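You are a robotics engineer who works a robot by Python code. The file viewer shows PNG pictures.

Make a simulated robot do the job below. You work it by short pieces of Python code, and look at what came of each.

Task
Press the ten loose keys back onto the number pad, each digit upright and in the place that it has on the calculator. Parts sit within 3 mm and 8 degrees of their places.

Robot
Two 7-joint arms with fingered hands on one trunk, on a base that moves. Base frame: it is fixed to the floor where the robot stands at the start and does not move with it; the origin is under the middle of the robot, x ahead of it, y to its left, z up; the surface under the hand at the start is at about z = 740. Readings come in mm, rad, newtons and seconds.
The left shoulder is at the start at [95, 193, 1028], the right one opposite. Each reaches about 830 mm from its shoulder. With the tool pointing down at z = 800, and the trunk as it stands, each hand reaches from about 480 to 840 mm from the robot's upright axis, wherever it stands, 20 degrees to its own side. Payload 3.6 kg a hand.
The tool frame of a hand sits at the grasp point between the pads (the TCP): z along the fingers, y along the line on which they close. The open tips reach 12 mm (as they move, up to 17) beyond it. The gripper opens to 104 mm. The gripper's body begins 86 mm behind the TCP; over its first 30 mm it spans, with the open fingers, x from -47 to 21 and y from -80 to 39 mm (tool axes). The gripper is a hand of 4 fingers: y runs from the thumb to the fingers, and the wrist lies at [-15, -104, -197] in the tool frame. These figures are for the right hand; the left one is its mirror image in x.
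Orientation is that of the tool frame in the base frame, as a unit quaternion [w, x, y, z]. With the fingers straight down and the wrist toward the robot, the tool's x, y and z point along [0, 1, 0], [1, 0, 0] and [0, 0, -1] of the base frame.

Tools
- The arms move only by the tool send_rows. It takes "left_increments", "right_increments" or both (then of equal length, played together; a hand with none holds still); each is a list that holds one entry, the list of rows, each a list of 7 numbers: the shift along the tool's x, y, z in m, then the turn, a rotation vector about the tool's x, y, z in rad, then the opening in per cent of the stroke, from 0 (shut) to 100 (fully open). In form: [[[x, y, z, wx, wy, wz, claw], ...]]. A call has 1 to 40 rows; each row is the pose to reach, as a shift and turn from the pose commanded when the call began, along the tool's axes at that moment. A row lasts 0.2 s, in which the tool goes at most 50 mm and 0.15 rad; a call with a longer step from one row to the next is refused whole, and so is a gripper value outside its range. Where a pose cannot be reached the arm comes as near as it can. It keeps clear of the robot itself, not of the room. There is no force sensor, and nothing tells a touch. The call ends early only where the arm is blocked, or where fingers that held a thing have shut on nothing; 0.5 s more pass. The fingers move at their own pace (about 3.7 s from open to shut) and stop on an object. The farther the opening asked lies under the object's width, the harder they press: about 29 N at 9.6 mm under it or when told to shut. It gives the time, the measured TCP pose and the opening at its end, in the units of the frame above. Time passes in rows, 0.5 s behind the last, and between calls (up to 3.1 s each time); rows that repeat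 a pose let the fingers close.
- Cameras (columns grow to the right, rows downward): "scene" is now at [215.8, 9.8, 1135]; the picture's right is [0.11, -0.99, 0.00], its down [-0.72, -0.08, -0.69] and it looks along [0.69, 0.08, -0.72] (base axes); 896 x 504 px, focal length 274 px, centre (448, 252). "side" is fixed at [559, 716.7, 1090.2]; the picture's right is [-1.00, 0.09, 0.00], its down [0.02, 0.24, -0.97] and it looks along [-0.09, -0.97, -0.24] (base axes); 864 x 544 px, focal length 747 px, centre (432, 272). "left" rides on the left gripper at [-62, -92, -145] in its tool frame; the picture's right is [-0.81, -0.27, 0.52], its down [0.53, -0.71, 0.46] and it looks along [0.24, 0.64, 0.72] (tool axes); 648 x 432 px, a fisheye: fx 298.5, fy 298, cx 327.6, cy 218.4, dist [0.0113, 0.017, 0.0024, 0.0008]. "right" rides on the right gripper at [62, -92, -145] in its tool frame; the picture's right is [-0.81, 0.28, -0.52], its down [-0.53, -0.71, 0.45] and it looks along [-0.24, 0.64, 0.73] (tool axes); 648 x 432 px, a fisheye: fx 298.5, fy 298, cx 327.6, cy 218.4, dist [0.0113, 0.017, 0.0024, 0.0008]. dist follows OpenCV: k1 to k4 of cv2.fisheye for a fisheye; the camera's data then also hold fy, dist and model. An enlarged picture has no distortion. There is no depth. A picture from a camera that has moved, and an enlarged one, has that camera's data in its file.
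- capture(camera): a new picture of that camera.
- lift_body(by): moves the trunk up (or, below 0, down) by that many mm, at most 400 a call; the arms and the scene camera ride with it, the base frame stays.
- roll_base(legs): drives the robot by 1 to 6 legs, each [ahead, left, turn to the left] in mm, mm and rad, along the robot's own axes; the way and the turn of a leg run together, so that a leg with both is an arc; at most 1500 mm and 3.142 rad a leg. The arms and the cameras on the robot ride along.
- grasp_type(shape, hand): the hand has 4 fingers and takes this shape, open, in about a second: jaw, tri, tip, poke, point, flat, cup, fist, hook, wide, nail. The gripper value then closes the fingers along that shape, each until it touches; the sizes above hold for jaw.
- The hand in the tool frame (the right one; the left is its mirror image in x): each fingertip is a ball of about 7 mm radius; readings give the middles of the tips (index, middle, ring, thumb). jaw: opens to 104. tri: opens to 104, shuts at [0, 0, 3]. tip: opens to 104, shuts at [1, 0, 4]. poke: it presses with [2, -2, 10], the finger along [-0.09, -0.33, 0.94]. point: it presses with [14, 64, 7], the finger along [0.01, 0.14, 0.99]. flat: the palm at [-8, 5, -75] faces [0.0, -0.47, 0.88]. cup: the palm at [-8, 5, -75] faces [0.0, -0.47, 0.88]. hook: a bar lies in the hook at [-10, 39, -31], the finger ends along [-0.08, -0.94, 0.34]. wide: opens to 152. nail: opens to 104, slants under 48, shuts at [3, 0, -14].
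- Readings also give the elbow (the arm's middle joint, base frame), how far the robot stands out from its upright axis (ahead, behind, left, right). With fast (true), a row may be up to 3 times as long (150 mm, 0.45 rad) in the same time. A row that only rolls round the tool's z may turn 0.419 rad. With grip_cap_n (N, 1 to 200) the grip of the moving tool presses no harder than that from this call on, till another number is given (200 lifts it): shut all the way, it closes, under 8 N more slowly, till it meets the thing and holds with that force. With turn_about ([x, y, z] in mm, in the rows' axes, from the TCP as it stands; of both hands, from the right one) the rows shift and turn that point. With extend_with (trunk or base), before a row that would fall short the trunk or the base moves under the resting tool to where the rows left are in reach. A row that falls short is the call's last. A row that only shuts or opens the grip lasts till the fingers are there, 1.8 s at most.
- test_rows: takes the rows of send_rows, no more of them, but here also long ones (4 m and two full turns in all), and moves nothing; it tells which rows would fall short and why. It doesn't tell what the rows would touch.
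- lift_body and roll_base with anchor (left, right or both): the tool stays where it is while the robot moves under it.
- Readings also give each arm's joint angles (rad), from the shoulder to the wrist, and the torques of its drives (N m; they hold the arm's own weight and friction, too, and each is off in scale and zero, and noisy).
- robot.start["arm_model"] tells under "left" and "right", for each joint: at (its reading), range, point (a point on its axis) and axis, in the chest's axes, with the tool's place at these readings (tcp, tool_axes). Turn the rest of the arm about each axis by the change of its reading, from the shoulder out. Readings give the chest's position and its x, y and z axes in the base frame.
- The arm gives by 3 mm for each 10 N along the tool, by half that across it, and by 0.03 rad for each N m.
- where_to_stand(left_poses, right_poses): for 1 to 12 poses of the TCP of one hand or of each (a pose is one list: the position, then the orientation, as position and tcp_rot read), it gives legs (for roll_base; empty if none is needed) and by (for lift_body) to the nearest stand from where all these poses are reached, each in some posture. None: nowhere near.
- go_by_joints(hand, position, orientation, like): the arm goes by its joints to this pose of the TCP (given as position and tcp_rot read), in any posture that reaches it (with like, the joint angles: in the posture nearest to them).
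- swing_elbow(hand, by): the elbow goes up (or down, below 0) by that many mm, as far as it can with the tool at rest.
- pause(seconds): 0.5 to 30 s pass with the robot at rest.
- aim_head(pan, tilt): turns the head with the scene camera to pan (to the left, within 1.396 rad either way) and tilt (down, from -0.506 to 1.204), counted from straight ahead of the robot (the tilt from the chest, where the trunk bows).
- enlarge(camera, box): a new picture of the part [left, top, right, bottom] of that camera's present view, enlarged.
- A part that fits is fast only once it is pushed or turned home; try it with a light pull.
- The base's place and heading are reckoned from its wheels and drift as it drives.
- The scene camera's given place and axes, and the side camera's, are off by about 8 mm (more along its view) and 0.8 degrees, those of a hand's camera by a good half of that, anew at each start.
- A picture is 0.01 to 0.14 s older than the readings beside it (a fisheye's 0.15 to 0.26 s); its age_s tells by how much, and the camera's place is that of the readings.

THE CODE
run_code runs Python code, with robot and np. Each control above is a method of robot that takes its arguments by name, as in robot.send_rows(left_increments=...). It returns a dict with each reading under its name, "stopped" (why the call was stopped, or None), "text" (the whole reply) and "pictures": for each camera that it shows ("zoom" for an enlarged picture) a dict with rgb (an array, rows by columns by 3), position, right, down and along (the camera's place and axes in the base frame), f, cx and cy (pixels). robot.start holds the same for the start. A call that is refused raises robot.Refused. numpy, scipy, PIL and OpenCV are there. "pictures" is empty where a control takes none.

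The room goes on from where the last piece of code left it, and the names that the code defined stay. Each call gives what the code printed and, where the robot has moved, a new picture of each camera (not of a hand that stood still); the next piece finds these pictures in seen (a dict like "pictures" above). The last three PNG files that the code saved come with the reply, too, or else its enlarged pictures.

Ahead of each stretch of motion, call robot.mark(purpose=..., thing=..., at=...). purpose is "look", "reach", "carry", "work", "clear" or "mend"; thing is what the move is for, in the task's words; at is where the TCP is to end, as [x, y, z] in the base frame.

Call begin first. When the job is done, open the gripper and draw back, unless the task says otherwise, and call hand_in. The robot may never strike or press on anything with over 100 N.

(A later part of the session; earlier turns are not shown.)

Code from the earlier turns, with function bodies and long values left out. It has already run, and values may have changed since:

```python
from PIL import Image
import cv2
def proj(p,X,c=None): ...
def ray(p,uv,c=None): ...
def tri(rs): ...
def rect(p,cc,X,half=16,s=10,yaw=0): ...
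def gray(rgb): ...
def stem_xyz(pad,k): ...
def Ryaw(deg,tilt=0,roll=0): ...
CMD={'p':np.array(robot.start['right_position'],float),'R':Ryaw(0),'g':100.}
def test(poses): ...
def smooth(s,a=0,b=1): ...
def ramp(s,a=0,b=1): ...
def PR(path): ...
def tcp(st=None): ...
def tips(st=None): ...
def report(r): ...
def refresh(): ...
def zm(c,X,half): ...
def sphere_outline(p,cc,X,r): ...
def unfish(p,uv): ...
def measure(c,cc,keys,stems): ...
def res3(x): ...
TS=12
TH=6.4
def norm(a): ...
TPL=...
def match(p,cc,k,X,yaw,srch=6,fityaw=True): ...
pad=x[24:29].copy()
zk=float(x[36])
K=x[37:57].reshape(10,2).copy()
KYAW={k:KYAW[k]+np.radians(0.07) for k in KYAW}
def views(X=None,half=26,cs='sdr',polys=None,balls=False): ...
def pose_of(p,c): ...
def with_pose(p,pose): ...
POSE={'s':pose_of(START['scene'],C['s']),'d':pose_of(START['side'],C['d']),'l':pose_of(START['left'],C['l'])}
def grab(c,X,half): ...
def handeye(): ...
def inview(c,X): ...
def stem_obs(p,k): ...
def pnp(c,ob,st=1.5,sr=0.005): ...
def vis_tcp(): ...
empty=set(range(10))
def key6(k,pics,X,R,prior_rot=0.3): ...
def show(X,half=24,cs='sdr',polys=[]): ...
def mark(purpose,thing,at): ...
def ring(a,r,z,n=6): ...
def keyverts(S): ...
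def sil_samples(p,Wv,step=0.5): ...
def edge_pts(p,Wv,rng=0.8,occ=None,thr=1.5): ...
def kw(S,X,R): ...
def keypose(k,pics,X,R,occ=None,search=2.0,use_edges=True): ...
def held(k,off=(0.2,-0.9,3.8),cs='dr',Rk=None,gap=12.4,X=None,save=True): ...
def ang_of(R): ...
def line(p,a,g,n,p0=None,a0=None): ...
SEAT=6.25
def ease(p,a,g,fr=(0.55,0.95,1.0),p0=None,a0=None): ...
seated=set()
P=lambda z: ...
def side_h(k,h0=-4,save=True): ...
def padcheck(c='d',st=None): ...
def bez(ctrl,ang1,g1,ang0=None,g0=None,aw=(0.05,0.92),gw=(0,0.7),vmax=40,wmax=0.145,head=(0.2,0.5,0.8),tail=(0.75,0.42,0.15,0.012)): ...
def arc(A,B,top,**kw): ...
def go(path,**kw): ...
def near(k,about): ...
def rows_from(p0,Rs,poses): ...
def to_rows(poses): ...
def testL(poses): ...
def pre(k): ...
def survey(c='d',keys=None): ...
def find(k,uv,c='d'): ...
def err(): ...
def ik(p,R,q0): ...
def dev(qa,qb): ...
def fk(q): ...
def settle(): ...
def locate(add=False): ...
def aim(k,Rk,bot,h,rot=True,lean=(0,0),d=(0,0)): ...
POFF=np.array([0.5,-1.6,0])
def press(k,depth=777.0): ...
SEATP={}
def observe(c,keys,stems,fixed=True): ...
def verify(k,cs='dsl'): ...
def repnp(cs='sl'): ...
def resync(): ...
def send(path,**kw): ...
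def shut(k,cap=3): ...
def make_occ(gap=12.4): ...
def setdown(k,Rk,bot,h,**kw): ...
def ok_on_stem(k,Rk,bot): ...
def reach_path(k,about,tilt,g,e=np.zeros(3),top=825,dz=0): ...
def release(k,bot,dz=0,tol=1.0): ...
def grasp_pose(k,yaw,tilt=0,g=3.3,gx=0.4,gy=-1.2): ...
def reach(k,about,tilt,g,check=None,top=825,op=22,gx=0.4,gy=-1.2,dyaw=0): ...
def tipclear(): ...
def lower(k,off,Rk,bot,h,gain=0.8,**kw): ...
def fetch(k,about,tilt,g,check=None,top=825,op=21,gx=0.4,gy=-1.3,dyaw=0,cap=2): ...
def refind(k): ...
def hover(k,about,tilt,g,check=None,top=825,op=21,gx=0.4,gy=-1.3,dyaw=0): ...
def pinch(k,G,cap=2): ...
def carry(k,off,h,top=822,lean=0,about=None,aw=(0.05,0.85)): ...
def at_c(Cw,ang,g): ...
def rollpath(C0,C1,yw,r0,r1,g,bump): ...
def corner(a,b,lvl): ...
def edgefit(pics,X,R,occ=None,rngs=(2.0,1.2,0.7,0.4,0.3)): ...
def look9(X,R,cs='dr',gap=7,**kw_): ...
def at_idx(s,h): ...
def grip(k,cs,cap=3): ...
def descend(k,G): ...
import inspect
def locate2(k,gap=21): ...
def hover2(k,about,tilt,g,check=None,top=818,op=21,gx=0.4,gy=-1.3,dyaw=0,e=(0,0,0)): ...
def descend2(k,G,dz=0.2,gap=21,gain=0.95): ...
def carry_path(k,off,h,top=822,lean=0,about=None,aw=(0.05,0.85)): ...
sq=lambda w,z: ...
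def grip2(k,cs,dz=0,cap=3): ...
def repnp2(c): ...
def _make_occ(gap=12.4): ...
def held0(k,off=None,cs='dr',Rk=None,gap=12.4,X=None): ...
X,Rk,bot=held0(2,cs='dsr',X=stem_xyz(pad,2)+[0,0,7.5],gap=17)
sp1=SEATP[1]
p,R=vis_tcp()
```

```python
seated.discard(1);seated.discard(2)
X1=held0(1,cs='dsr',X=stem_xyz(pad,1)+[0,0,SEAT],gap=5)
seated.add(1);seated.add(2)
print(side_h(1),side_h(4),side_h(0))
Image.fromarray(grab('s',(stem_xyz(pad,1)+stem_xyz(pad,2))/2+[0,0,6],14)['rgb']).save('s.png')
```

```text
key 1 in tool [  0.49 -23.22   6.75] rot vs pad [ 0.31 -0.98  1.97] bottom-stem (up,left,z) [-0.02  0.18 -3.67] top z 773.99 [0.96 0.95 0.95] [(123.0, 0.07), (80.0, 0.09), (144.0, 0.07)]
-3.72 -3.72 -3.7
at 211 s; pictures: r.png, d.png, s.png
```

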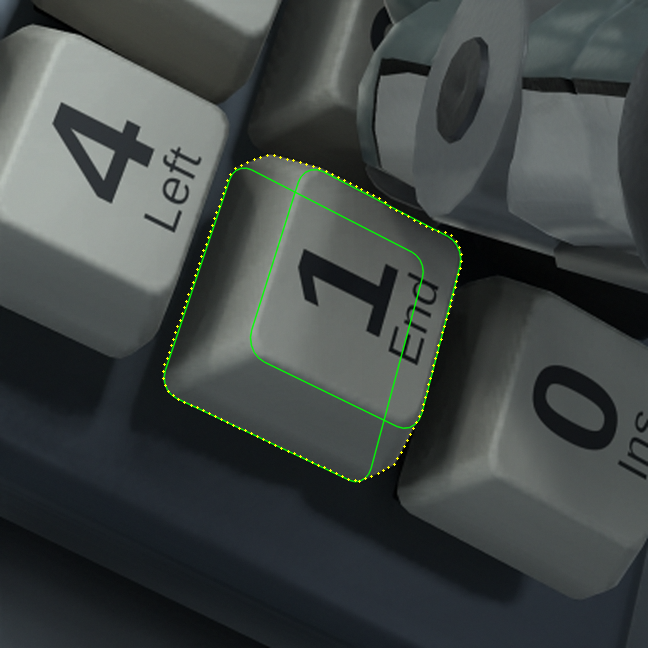

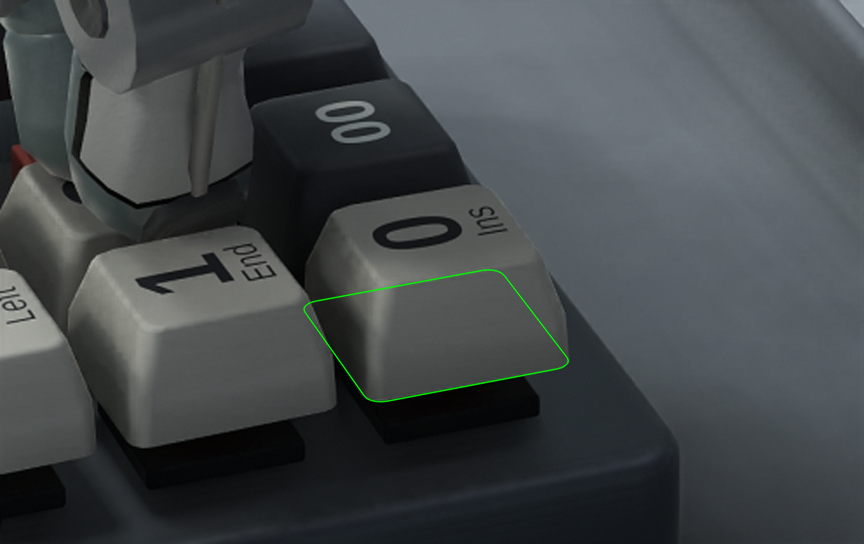

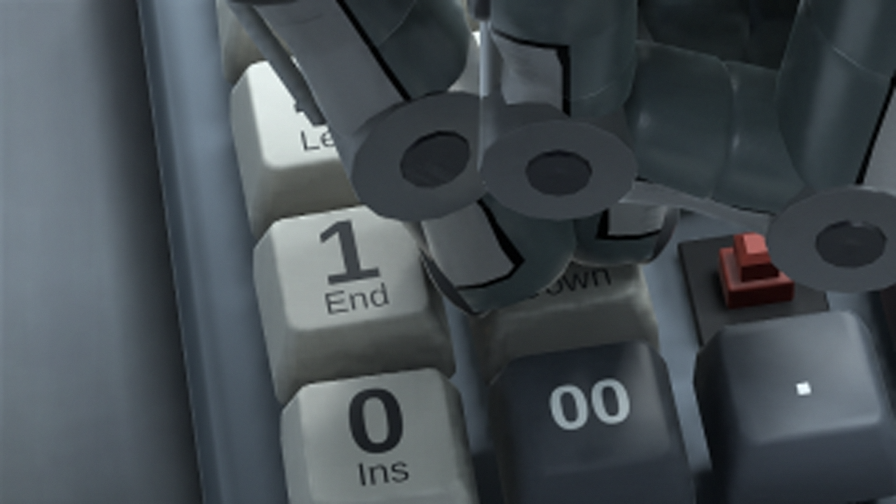

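```python
G=hover2(3,-89.6,0,3.65,op=21,gx=0.3,gy=-0.8,top=818)
locate2(3,21);repnp();verify(2,'dsl');print(refind(3))
for c in 'sd': Image.fromarray(grab(c,np.r_[K[3],zk+5],32)['rgb']).save(c+'.png')
```

```text
t 213.4 stopped None pos [661.3 -71.3 772.3] err [-0.44 -0.2  -0.74] roterr deg [ 0.   -0.11  0.  ] gap 20.5
  tips [[0.2, 17.8, 3.8], [-7.9, -4.4, -47.8], [-24.6, -7.7, -54.9], [0.0, -18.8, 2.9]] 
  q [2.325, 0.159, -1.997, 1.134, 1.466, -1.775, 2.492] tau [17.68, -0.04, 6.04, -1.25, -0.47, -0.63, 0.18] chest [125.2, 47.7, 1039.8]
own key [np.float64(0.97)] [(101, np.float64(0.01))] [0.45 2.35 0.48]
pnp r 1 shift [ 0.6  -1.14  0.29] [ 0.14  0.07 -0.01] K3:0.00
vis tcp [661.83 -72.69 773.9 ] minus cmd [ 0.08 -1.6   0.87] [-0.15  0.02  0.05] key in tool [ 0.24 -2.45 19.51]
pnp s 6 shift [0.02 0.3  0.64] [-0.01  0.   -0.01] K3:0.00 CE:0.01 div:0.02 eq:0.02 00:0.04 S3:0.12
pnp l 4 shift [ 0.08 -0.22 -0.23] [-0.   -0.02  0.03] div:0.02 eq:0.06 00:0.05 S3:0.23
key 2 off seat (up,left,z) [-0.12 -0.04 -0.03] yaw 2.1 ray miss [0.04 0.04 0.06] [0.98 0.99 0.99]
refind 3 s [-0.01  0.  ] 0.2 0.955
True
at 214 s; pictures: scene, right, side, r.png, s.png, d.png
```

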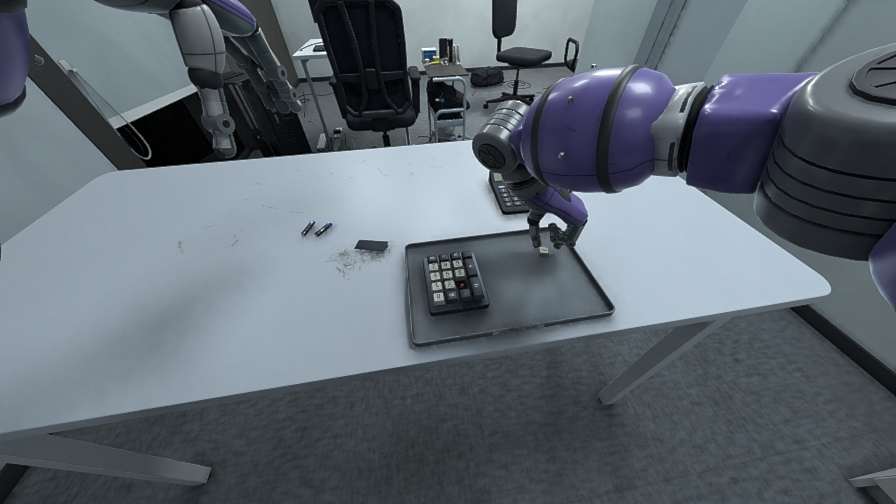

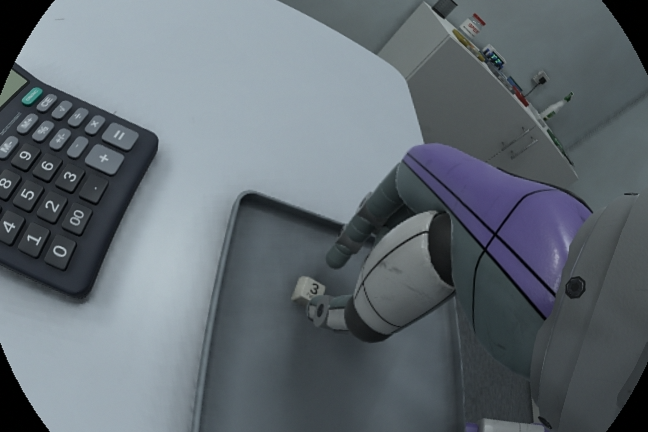

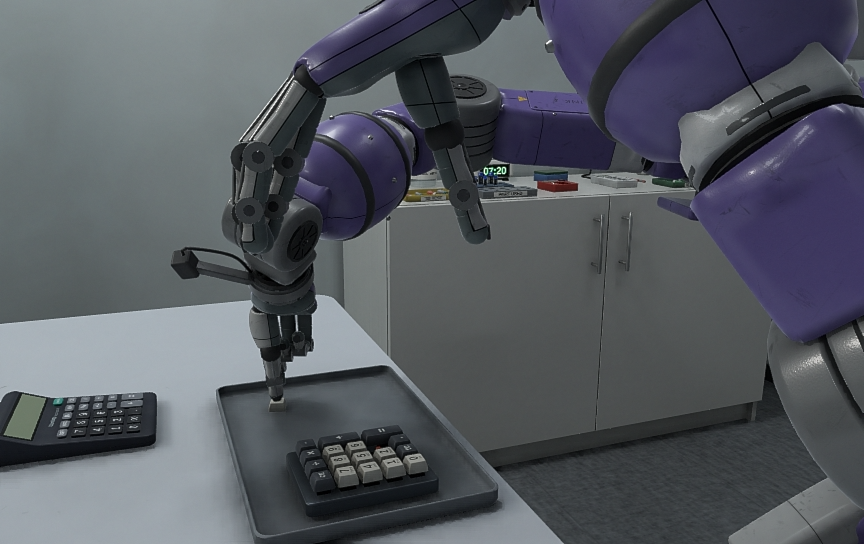

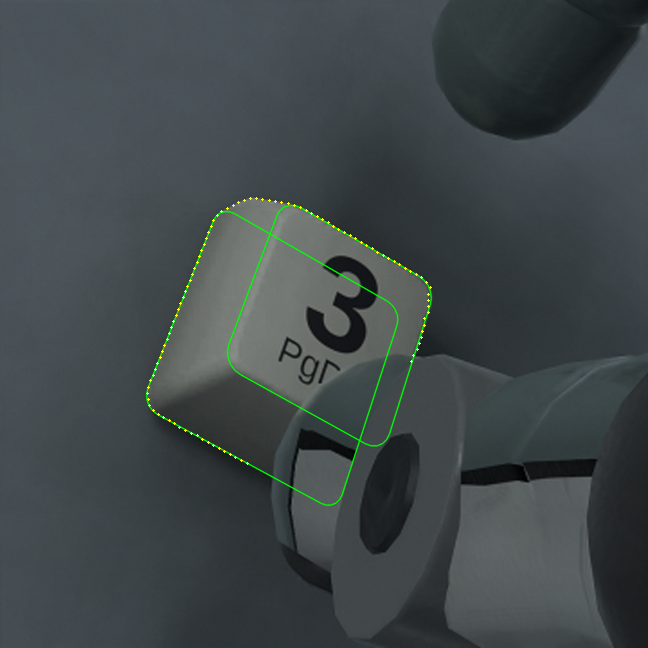

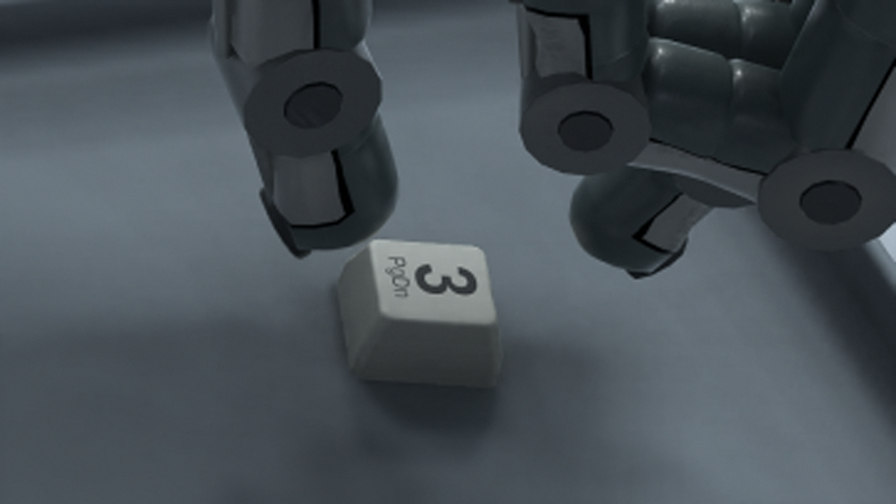

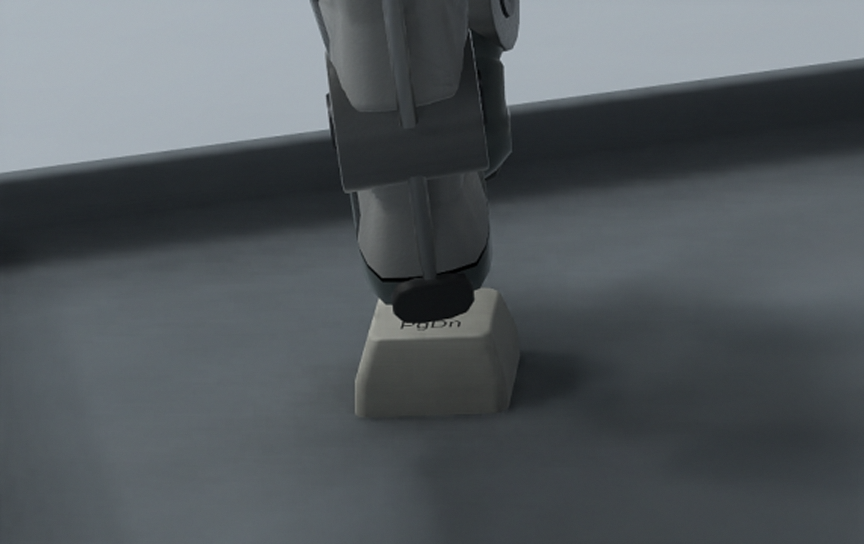

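```python
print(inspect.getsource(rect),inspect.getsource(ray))
pr=with_pose(robot.capture(camera='right')['pictures']['right'],POSE['r'])
def fishray(p,uv):
    Km=np.array([[298.5,0,327.6],[0,298,218.4],[0,0,1]]);xy=cv2.fisheye.undistortPoints(np.array([[uv]],float),Km,np.array([0.0113,0.017,0.0024,0.0008]))[0,0]
    d=xy[0]*np.array(p['right'])+xy[1]*np.array(p['down'])+np.array(p['along']);return np.array(p['position']),d/np.linalg.norm(d)
CAL={}
pts_={'c0':(60,251),'c1':(34,238),'c00':(77,217),'c2':(52,205),'c3':(70,176),'c4':(9,226)}
on=lambda uv,z:(lambda t,d:t+d*(z-t[2])/d[2])(*fishray(pr,uv))
v_=on(pts_['c4'],756)-on(pts_['c0'],756);cyaw=np.arctan2(v_[1],v_[0]);print(np.degrees(cyaw))
for nm,uv in pts_.items():
    Xc=on(uv,755)
    for it in range(2):
        pz=grab('r',Xc,22);TPL[nm]=gray(rect(pz,None,Xc,TH,TS,cyaw)).astype(TPL[3].dtype)
        rs={'r':ray(pz,proj(pz,Xc))};ss={}
        for c in 'dsl':
            if not inview(c,Xc): continue
            pc=grab(c,Xc,24);Y,y,s=match(pc,None,nm,Xc,cyaw,srch=10,fityaw=False);ss[c]=round(s,2)
            if s>0.75: rs[c]=ray(pc,proj(pc,Y))
        if len(rs)<2: break
        Y,e=tri(list(rs.values()));t_,d_=rs['r'];Xc=t_+d_*((Y-t_)@d_)
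    if len(rs)>2:
        Y,e=tri([v for c,v in rs.items() if c!='r']);CAL[nm]=Y;print(nm,Y,e,ss)
    else: print(nm,'no',Xc,ss)
```

```text
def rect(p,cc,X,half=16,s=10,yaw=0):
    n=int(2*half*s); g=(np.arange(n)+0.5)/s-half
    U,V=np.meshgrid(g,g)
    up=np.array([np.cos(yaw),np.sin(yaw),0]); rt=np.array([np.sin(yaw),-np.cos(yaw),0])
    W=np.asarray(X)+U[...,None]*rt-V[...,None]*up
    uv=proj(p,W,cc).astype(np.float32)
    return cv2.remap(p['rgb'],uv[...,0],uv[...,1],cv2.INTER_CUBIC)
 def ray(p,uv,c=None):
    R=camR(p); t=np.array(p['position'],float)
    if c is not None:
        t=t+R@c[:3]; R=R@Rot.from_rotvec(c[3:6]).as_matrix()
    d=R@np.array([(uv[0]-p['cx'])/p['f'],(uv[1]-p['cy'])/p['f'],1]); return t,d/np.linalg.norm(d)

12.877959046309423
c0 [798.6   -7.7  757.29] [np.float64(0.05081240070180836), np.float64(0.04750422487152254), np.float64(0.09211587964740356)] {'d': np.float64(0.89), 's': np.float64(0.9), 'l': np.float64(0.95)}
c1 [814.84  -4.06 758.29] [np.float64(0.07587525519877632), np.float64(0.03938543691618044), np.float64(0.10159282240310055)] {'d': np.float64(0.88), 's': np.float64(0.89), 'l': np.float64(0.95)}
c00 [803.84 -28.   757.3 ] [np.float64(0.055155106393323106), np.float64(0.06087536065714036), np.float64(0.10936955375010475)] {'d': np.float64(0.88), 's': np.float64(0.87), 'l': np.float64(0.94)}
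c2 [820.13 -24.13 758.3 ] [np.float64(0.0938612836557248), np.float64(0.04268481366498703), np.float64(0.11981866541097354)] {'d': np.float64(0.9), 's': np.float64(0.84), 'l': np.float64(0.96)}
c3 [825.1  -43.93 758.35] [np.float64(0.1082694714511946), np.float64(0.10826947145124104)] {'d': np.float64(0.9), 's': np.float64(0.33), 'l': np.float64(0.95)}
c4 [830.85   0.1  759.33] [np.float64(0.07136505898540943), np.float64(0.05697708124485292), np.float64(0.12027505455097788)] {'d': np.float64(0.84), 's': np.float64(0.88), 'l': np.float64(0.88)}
at 214 s; pictures: 2963_zoom.png, 2964_zoom.png, 2965_zoom.png
```

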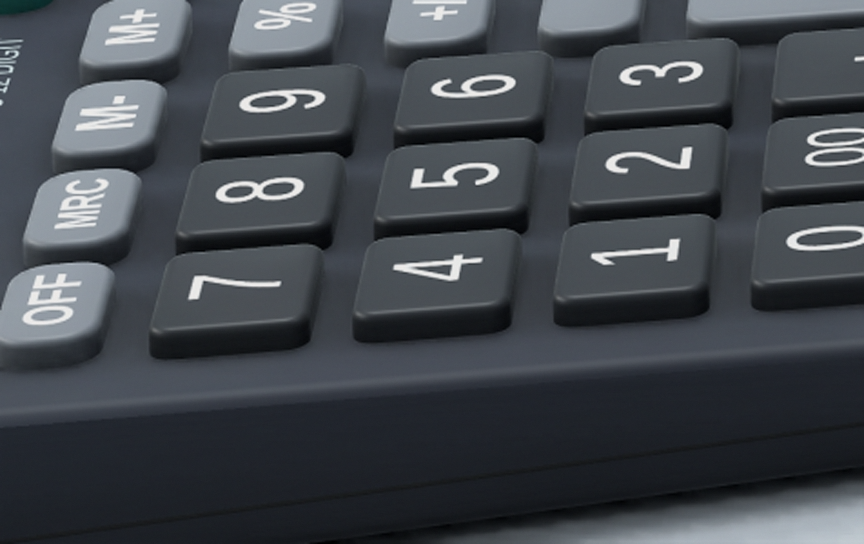

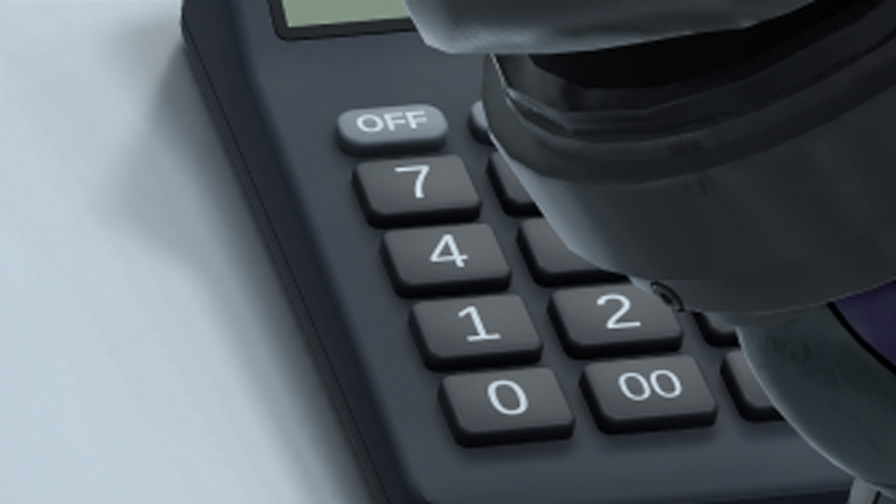

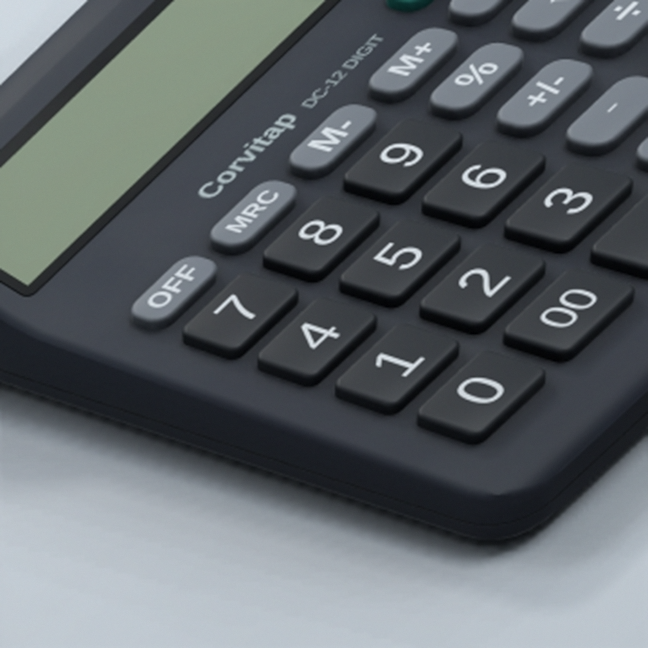

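```python
if 'observe0' not in globals(): observe0=observe
def observe(c,keys,stems,fixed=True):
    ob=observe0(c,keys,stems,fixed)
    for nm,Xc in CAL.items():
        if not inview(c,Xc): continue
        p=grab(c,Xc,22);Y,y,s=match(p,None,nm,Xc,cyaw,fityaw=False)
        if s>0.85: ob.append((nm,p,Xc,proj(p,Y)))
    return ob
locate2(3,21)
e_=err()
if abs(e_[2])<1.2:
    o=descend2(3,G,dz=e_[2]+0.05,gap=21,gain=1.0)
    repnp('s')
    for c in 'sd': Image.fromarray(grab(c,np.r_[K[3],zk],32)['rgb']).save(c+'.png')
```

```text
own key [np.float64(0.97)] [(100, np.float64(0.03))] [0.44 2.34 0.46]
pnp r 7 shift [ 0.9  -1.44  1.57] [-0.03 -0.03  0.03] c0:0.01 c1:0.03 c00:0.03 c2:0.02 c3:0.08 c4:0.04 K3:0.01
vis tcp [661.44 -73.27 772.92] minus cmd [-0.3  -2.17 -0.11] [ 0.04 -0.03 -0.02] key in tool [ 0.61 -2.96 18.54]
t 214.9 stopped None pos [661.8 -68.9 757.4] err [-0.25  0.02 -0.7 ] roterr deg [ 0.   -0.11  0.  ] gap 20.5
  tips [[0.2, 17.8, 3.8], [-7.9, -4.4, -47.8], [-24.6, -7.7, -54.9], [0.0, -18.8, 2.9]] 
  q [2.293, 0.145, -2.0, 1.112, 1.45, -1.758, 2.498] tau [17.31, -0.39, 5.67, -1.48, -0.44, -0.6, 0.07] chest [125.1, 47.7, 1039.8]
pnp r 6 shift [ 0.32 -1.17  1.19] [0.01 0.03 0.01] K3:0.01 c0:0.03 c1:0.02 c00:0.02 c2:0.02 c3:0.06
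vis tcp [662.07 -70.65 757.98] minus cmd [ 0.02 -1.73 -0.12] [-0.02  0.01 -0.02] key in tool [-0.03 -0.36  3.59]
pnp s 7 shift [ 0.03 -0.07  0.02] [-0.01 -0.   -0.  ] K3:0.02 CE:0.02 div:0.02 eq:0.02 00:0.04 S3:0.13 c0:0.01
at 215 s; pictures: scene, right, side, r.png, s.png, d.png
```

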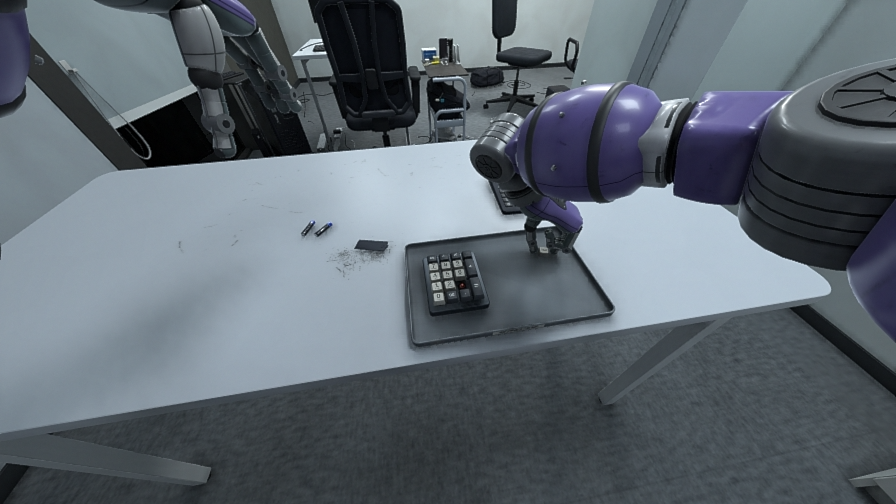

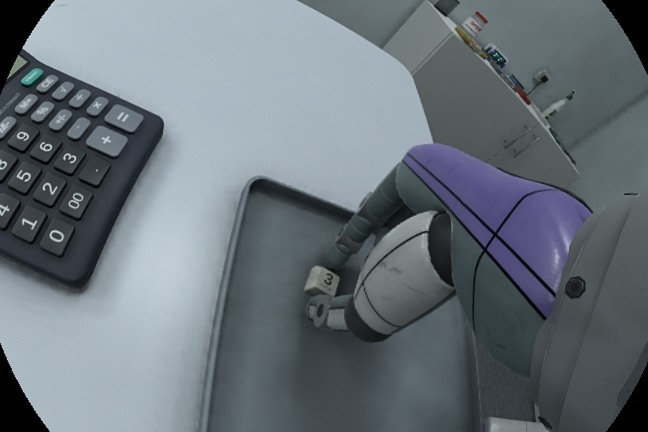

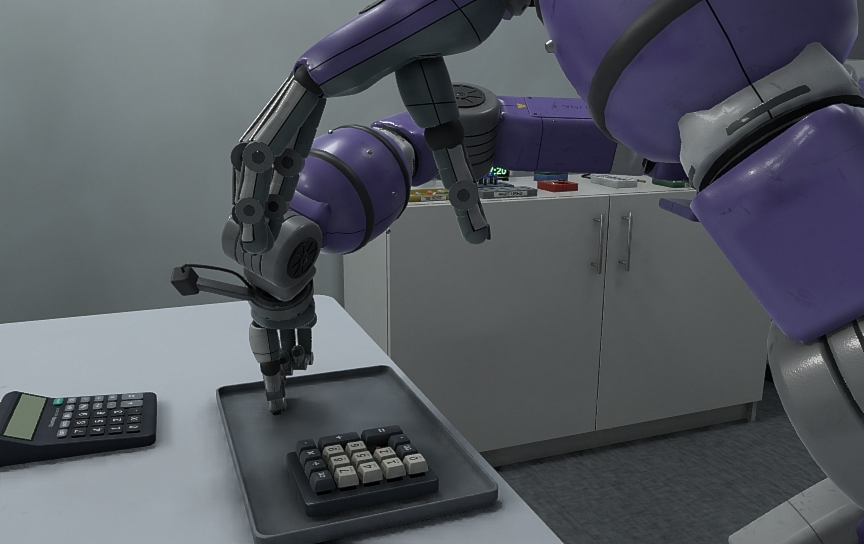

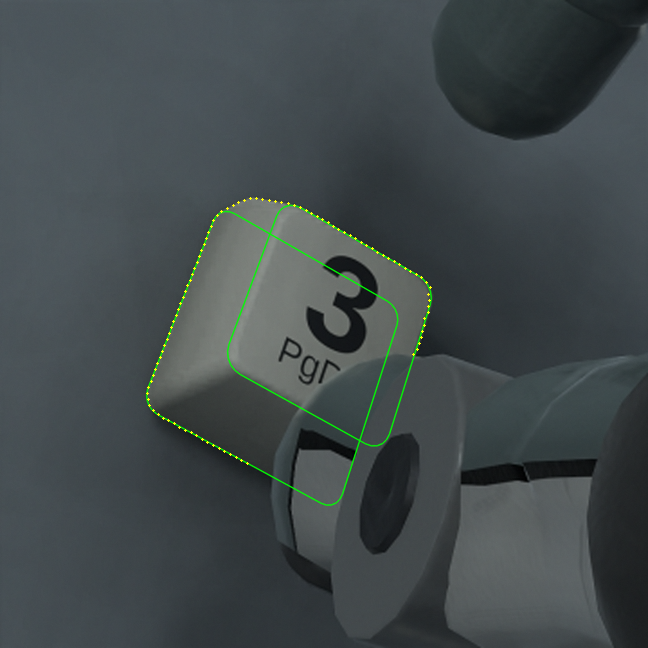

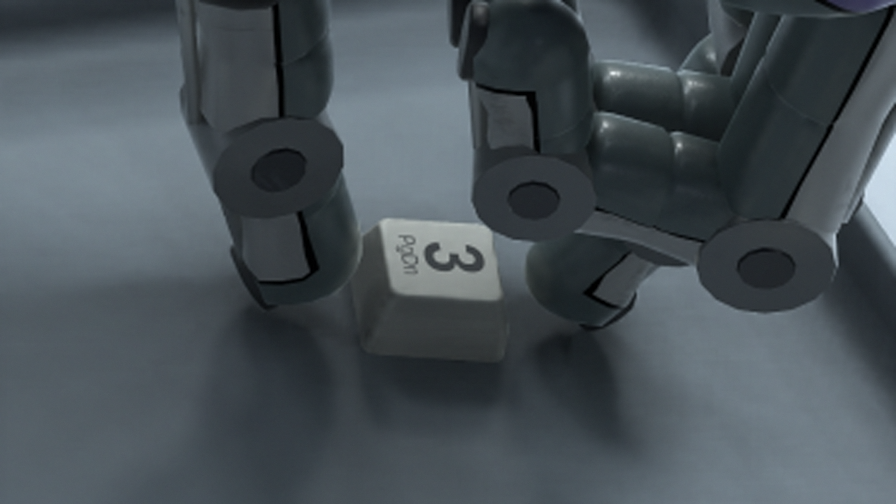

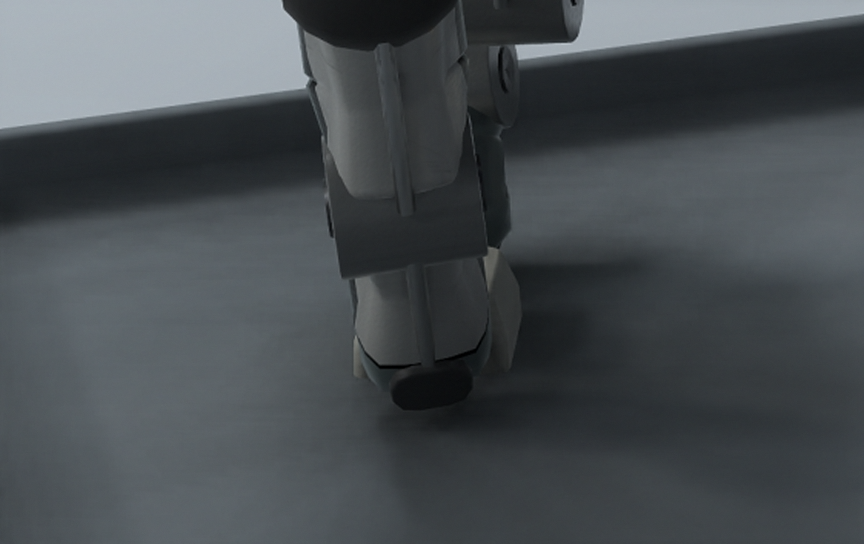

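```python
off,Rk=grip2(3,'sr');print(off,np.degrees(KYAW[3]))
```

```text
t 216.5 stopped None pos [661.7 -68.9 757.6] err [-0.35  0.02 -0.5 ] roterr deg [ 0.   -0.11  0.  ] gap 10.8
  tips [[1.5, 12.2, 3.5], [-7.7, -3.4, -51.1], [-26.0, -7.4, -59.6], [0.1, -14.1, 2.6]] 
  q [2.293, 0.145, -2.0, 1.114, 1.45, -1.758, 2.498] tau [16.97, -0.84, 6.08, -1.24, -0.4, -0.6, 0.17] chest [125.1, 47.7, 1039.8]
t 217.3 stopped None pos [660.8 -68.6 762.8] err [-1.25  0.32  0.2 ] roterr deg [ 0.   -0.11  0.  ] gap 11.3
  tips [[1.5, 12.2, 3.5], [-7.6, -4.0, -52.6], [-24.7, -6.3, -61.3], [0.1, -14.1, 2.6]] 
  q [2.302, 0.147, -1.995, 1.119, 1.452, -1.765, 2.496] tau [17.6, 0.07, 6.35, -1.48, -0.34, -0.68, 0.04] chest [125.1, 47.7, 1039.8]
pnp r 5 shift [ 0.41 -1.58  1.34] [-0.06  0.    0.01] c0:0.01 c1:0.02 c00:0.02 c2:0.02 c3:0.04
vis tcp [662.14 -70.86 762.5 ] minus cmd [ 0.09 -1.94 -0.1 ] [ 0.05  0.02 -0.04]
pnp s 5 shift [0.09 0.14 0.07] [ 0.02 -0.01  0.01] CE:0.01 eq:0.03 00:0.04 S3:0.12 c0:0.00
key 3 in tool [ 0.41 -1.72  3.71] rot vs pad (about up,left,z) [   1.21   -0.14 -104.28] bottom-stem (up,left,z) [  65.53 -170.52  -18.88] top z 758.79 [0.98 0.98] [(85.0, 0.05), (60.0, 0.01)]
lean in hand (hand fwd,left) [ 0.72  0.78 -0.  ]
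[ 0.41 -1.72  3.71] -87.96060361717954
at 218 s; pictures: scene, right, side, s.png, r.png
```

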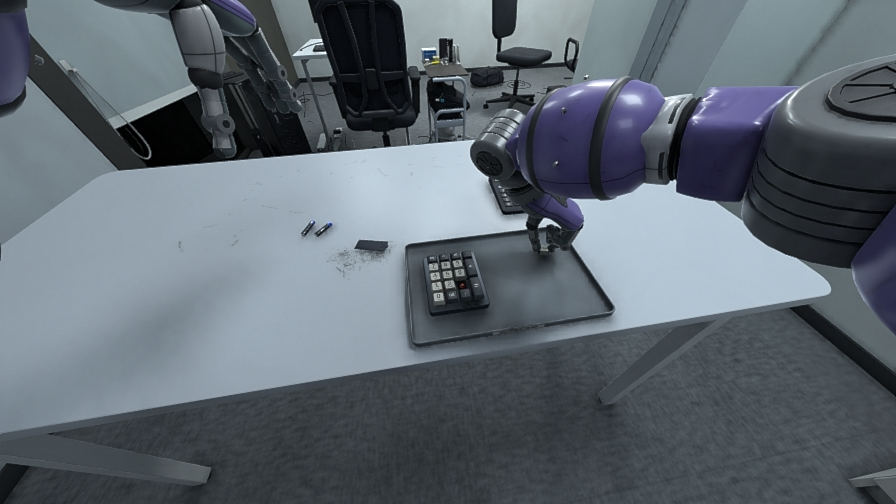

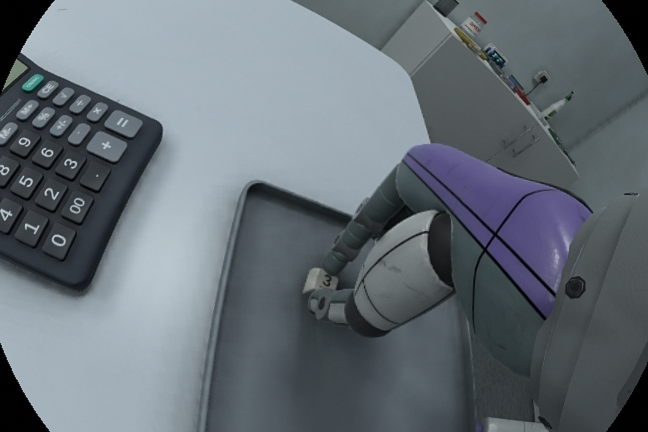

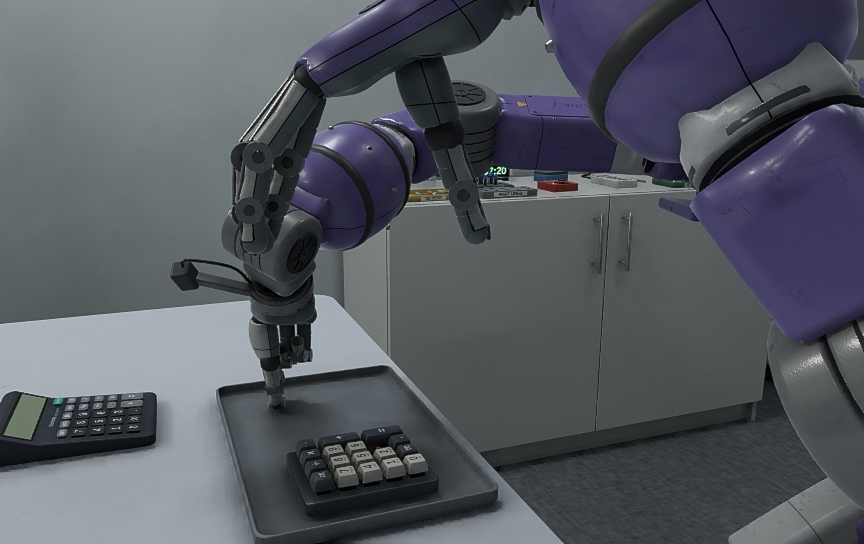

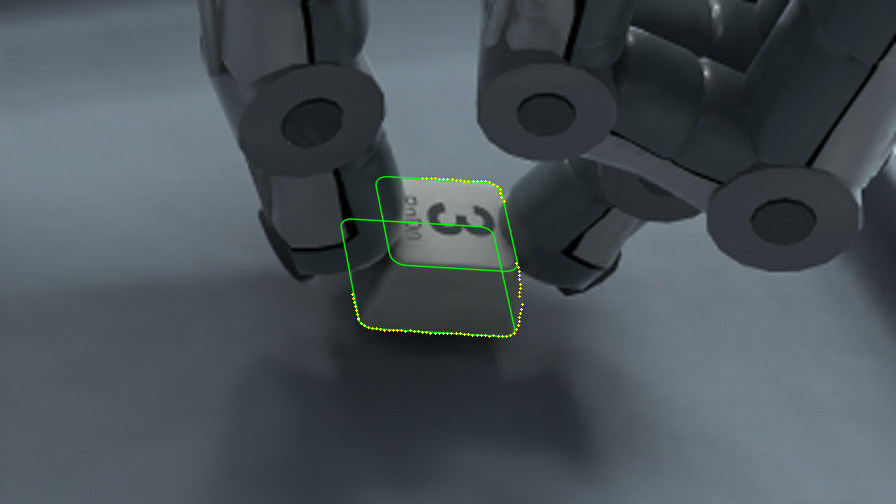

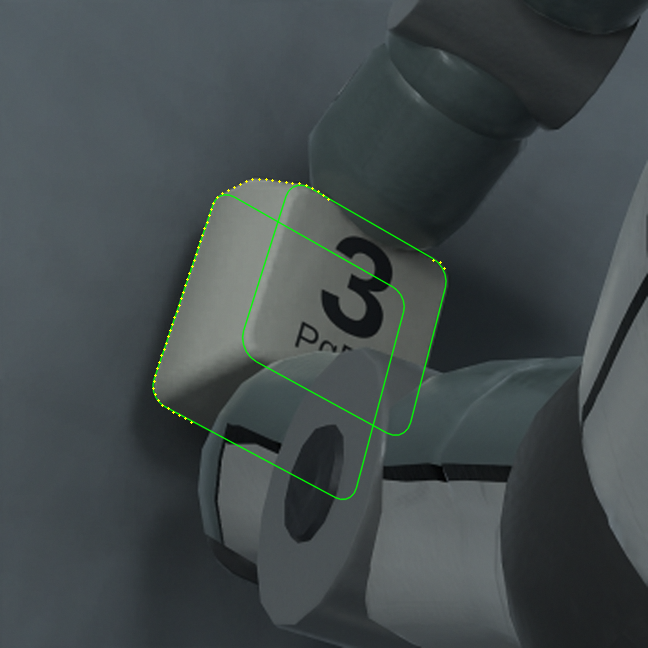

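```python
EPAD=np.array([0.2,-0.4,0.0]);CS='dr'
pth=carry_path(3,off,7.0,top=812,lean=-1.5);Rk0=Ryaw(*pth[-1][1])@CMD['R'].T@Rk
mark('carry','key 3',pth[-1][0]-[0,0,3])
r=go(pth);settle();locate();repnp('l')
X,Rk,bot=held(3,off,Rk=Rk0,cs='dr');print(tipclear())
Image.fromarray(grab('l',X-[0,0,5],22)['rgb']).save('l.png')
```

```text
t 222.1 stopped None pos [553.3  76.6 788.1] err [-0.47 -0.17 -0.23] roterr deg [-0.04 -0.12  0.06] gap 11.6
  tips [[1.5, 12.2, 3.5], [-7.6, -4.0, -52.6], [-24.7, -6.3, -61.3], [0.8, -14.1, 3.9]] 
  q [2.496, 0.351, -2.012, 2.016, 0.993, -1.094, 1.634] tau [13.28, 0.42, 7.36, -0.95, -0.67, -0.28, 0.15] chest [124.8, 47.1, 1039.6]
pnp r 9 shift [-0.18  0.52 -0.58] [-0.02  0.    0.18] CE:0.02 div:0.00 00:0.03 P4:0.01 P1:0.04 P5:0.03 P7:0.01 P8:0.01 P0:0.03
vis tcp [552.9   76.59 788.36] minus cmd [-0.87 -0.17  0.04] [ 0.1   0.   -0.15]
pnp l 10 shift [0.1  0.32 0.03] [ 0.03 -0.01 -0.03] CE:0.01 div:0.01 mul:0.08 00:0.03 c0:0.01 c1:0.02 c00:0.01 c2:0.02 c3:0.05 c4:0.01
key 3 in tool [ 0.33 -1.29  3.9 ] rot vs pad (about up,left,z) [ 1.01  1.92 -2.29] bottom-stem (up,left,z) [-0.61  0.61  6.84] top z 784.50 [0.97 0.98] [(82.0, 0.04), (59.0, 0.04)]
[1.85, 3.1]
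at 223 s; pictures: scene, right, side, d.png, r.png, l.png
```

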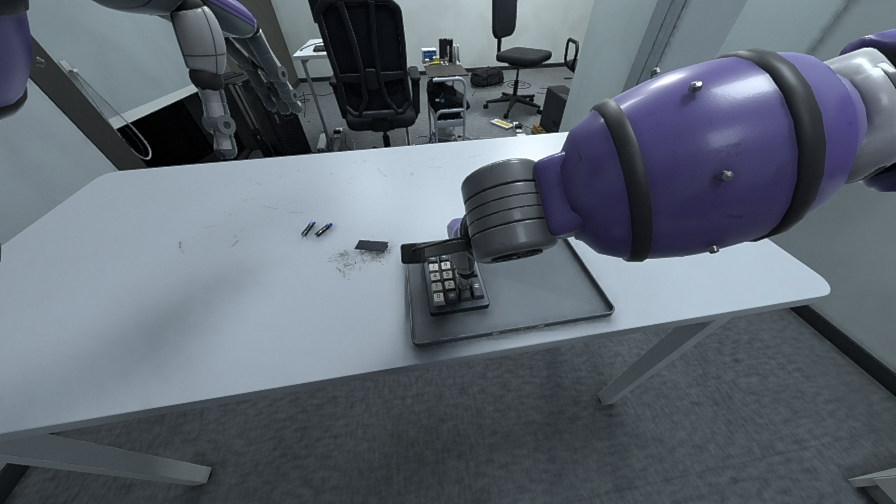

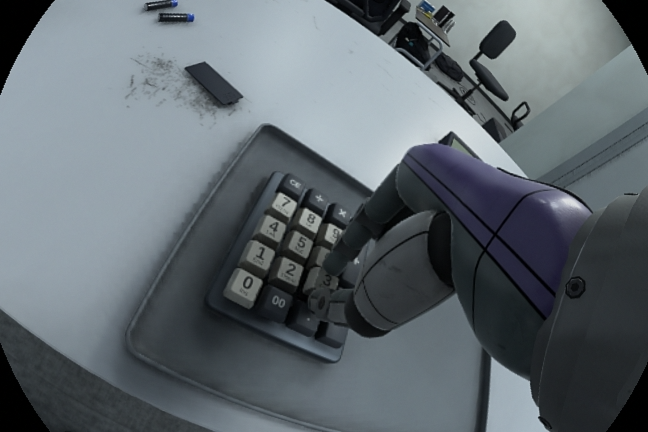

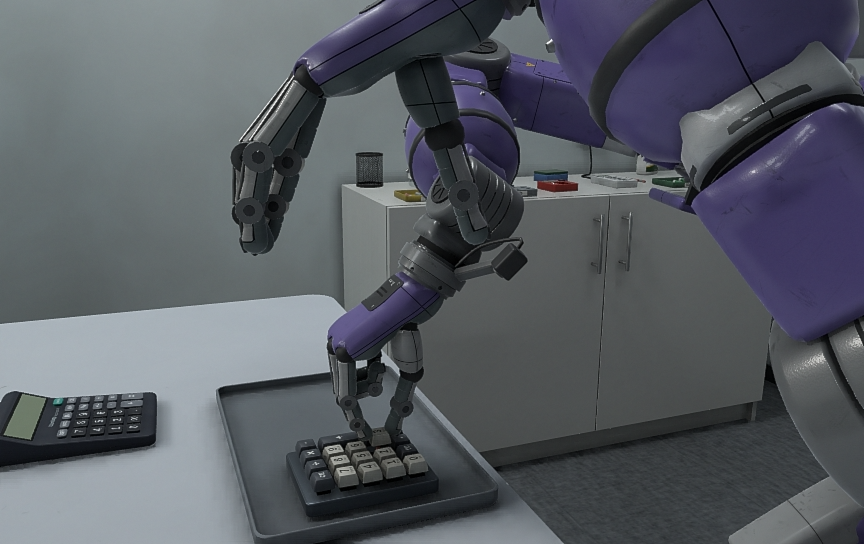

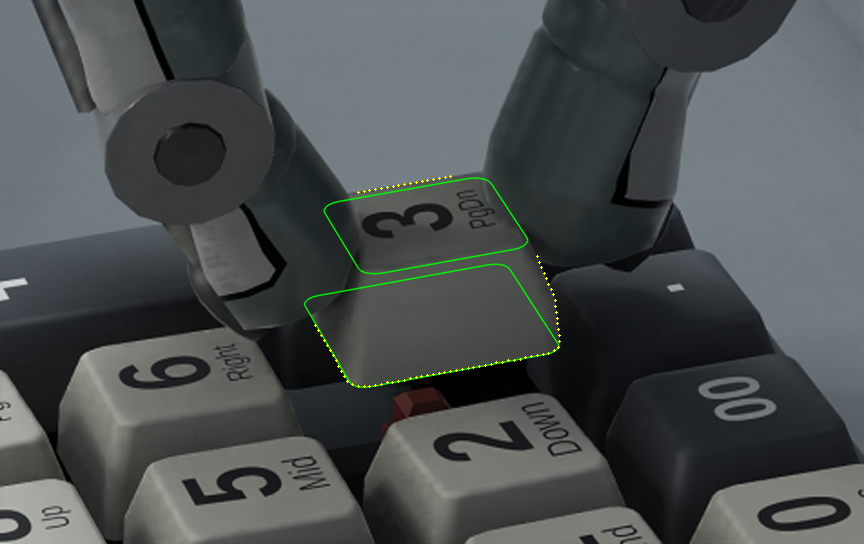

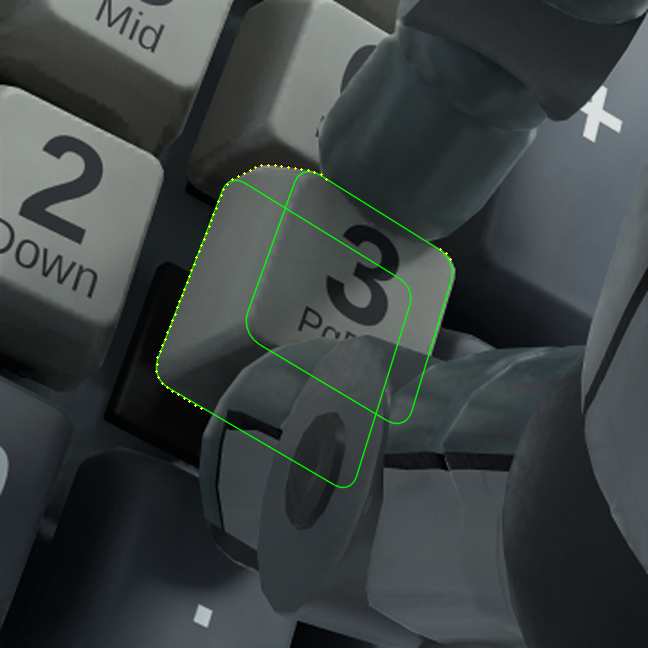

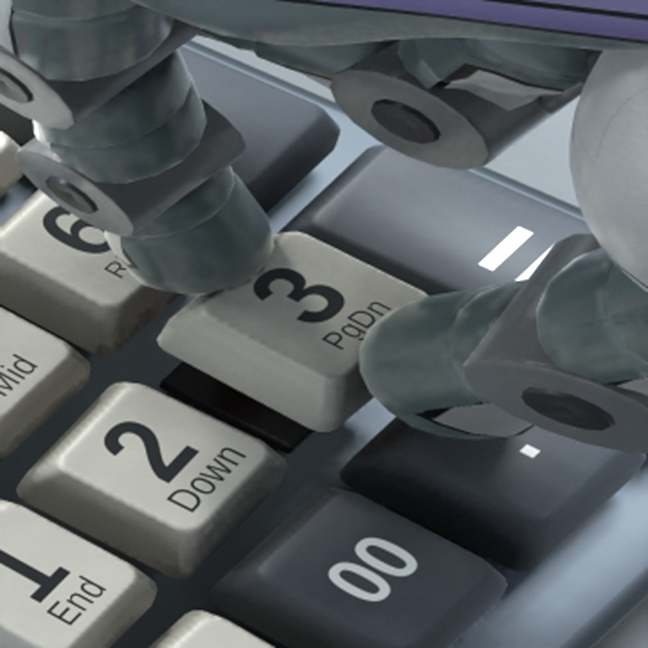

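```python
p,R=vis_tcp();off=R.T@(X-p);CS='drl'
X,Rk,bot=lower(3,off,Rk,bot,4.45,gain=0.85,rot=False)
```

```text
correction [ 0.64 -0.35 -2.39] [-0. -0.  0.]
t 223.1 stopped None pos [553.8  76.6 785.7] err [-0.61  0.18 -0.24] roterr deg [-0.04 -0.12 -0.03] gap 11.6
  tips [[1.5, 12.2, 3.5], [-7.6, -4.0, -52.6], [-24.7, -6.3, -61.3], [0.8, -14.1, 3.9]] 
  q [2.491, 0.351, -2.014, 2.012, 0.988, -1.093, 1.634] tau [13.58, -0.47, 7.44, -0.99, -0.63, -0.23, 0.19] chest [124.8, 47.1, 1039.6]
pnp r 9 shift [-0.08 -0.14 -0.65] [-0.01  0.    0.19] CE:0.02 div:0.00 00:0.03 P4:0.00 P1:0.02 P5:0.03 P7:0.01 P8:0.01 P0:0.00
vis tcp [553.96  76.69 786.37] minus cmd [-0.46  0.27  0.44] [ 0.12 -0.01 -0.14]
key 3 in tool [ 0.35 -1.31  3.89] rot vs pad (about up,left,z) [ 0.85  2.02 -2.45] bottom-stem (up,left,z) [0.39 0.4  4.86] top z 782.52 [0.97 0.98 0.96] [(82.0, 0.08), (57.0, 0.0), (105.0, 0.06)]
index, thumb above key tops [-0.14, 1.1]
at 224 s; pictures: scene, side, d.png, r.png, l.png
```

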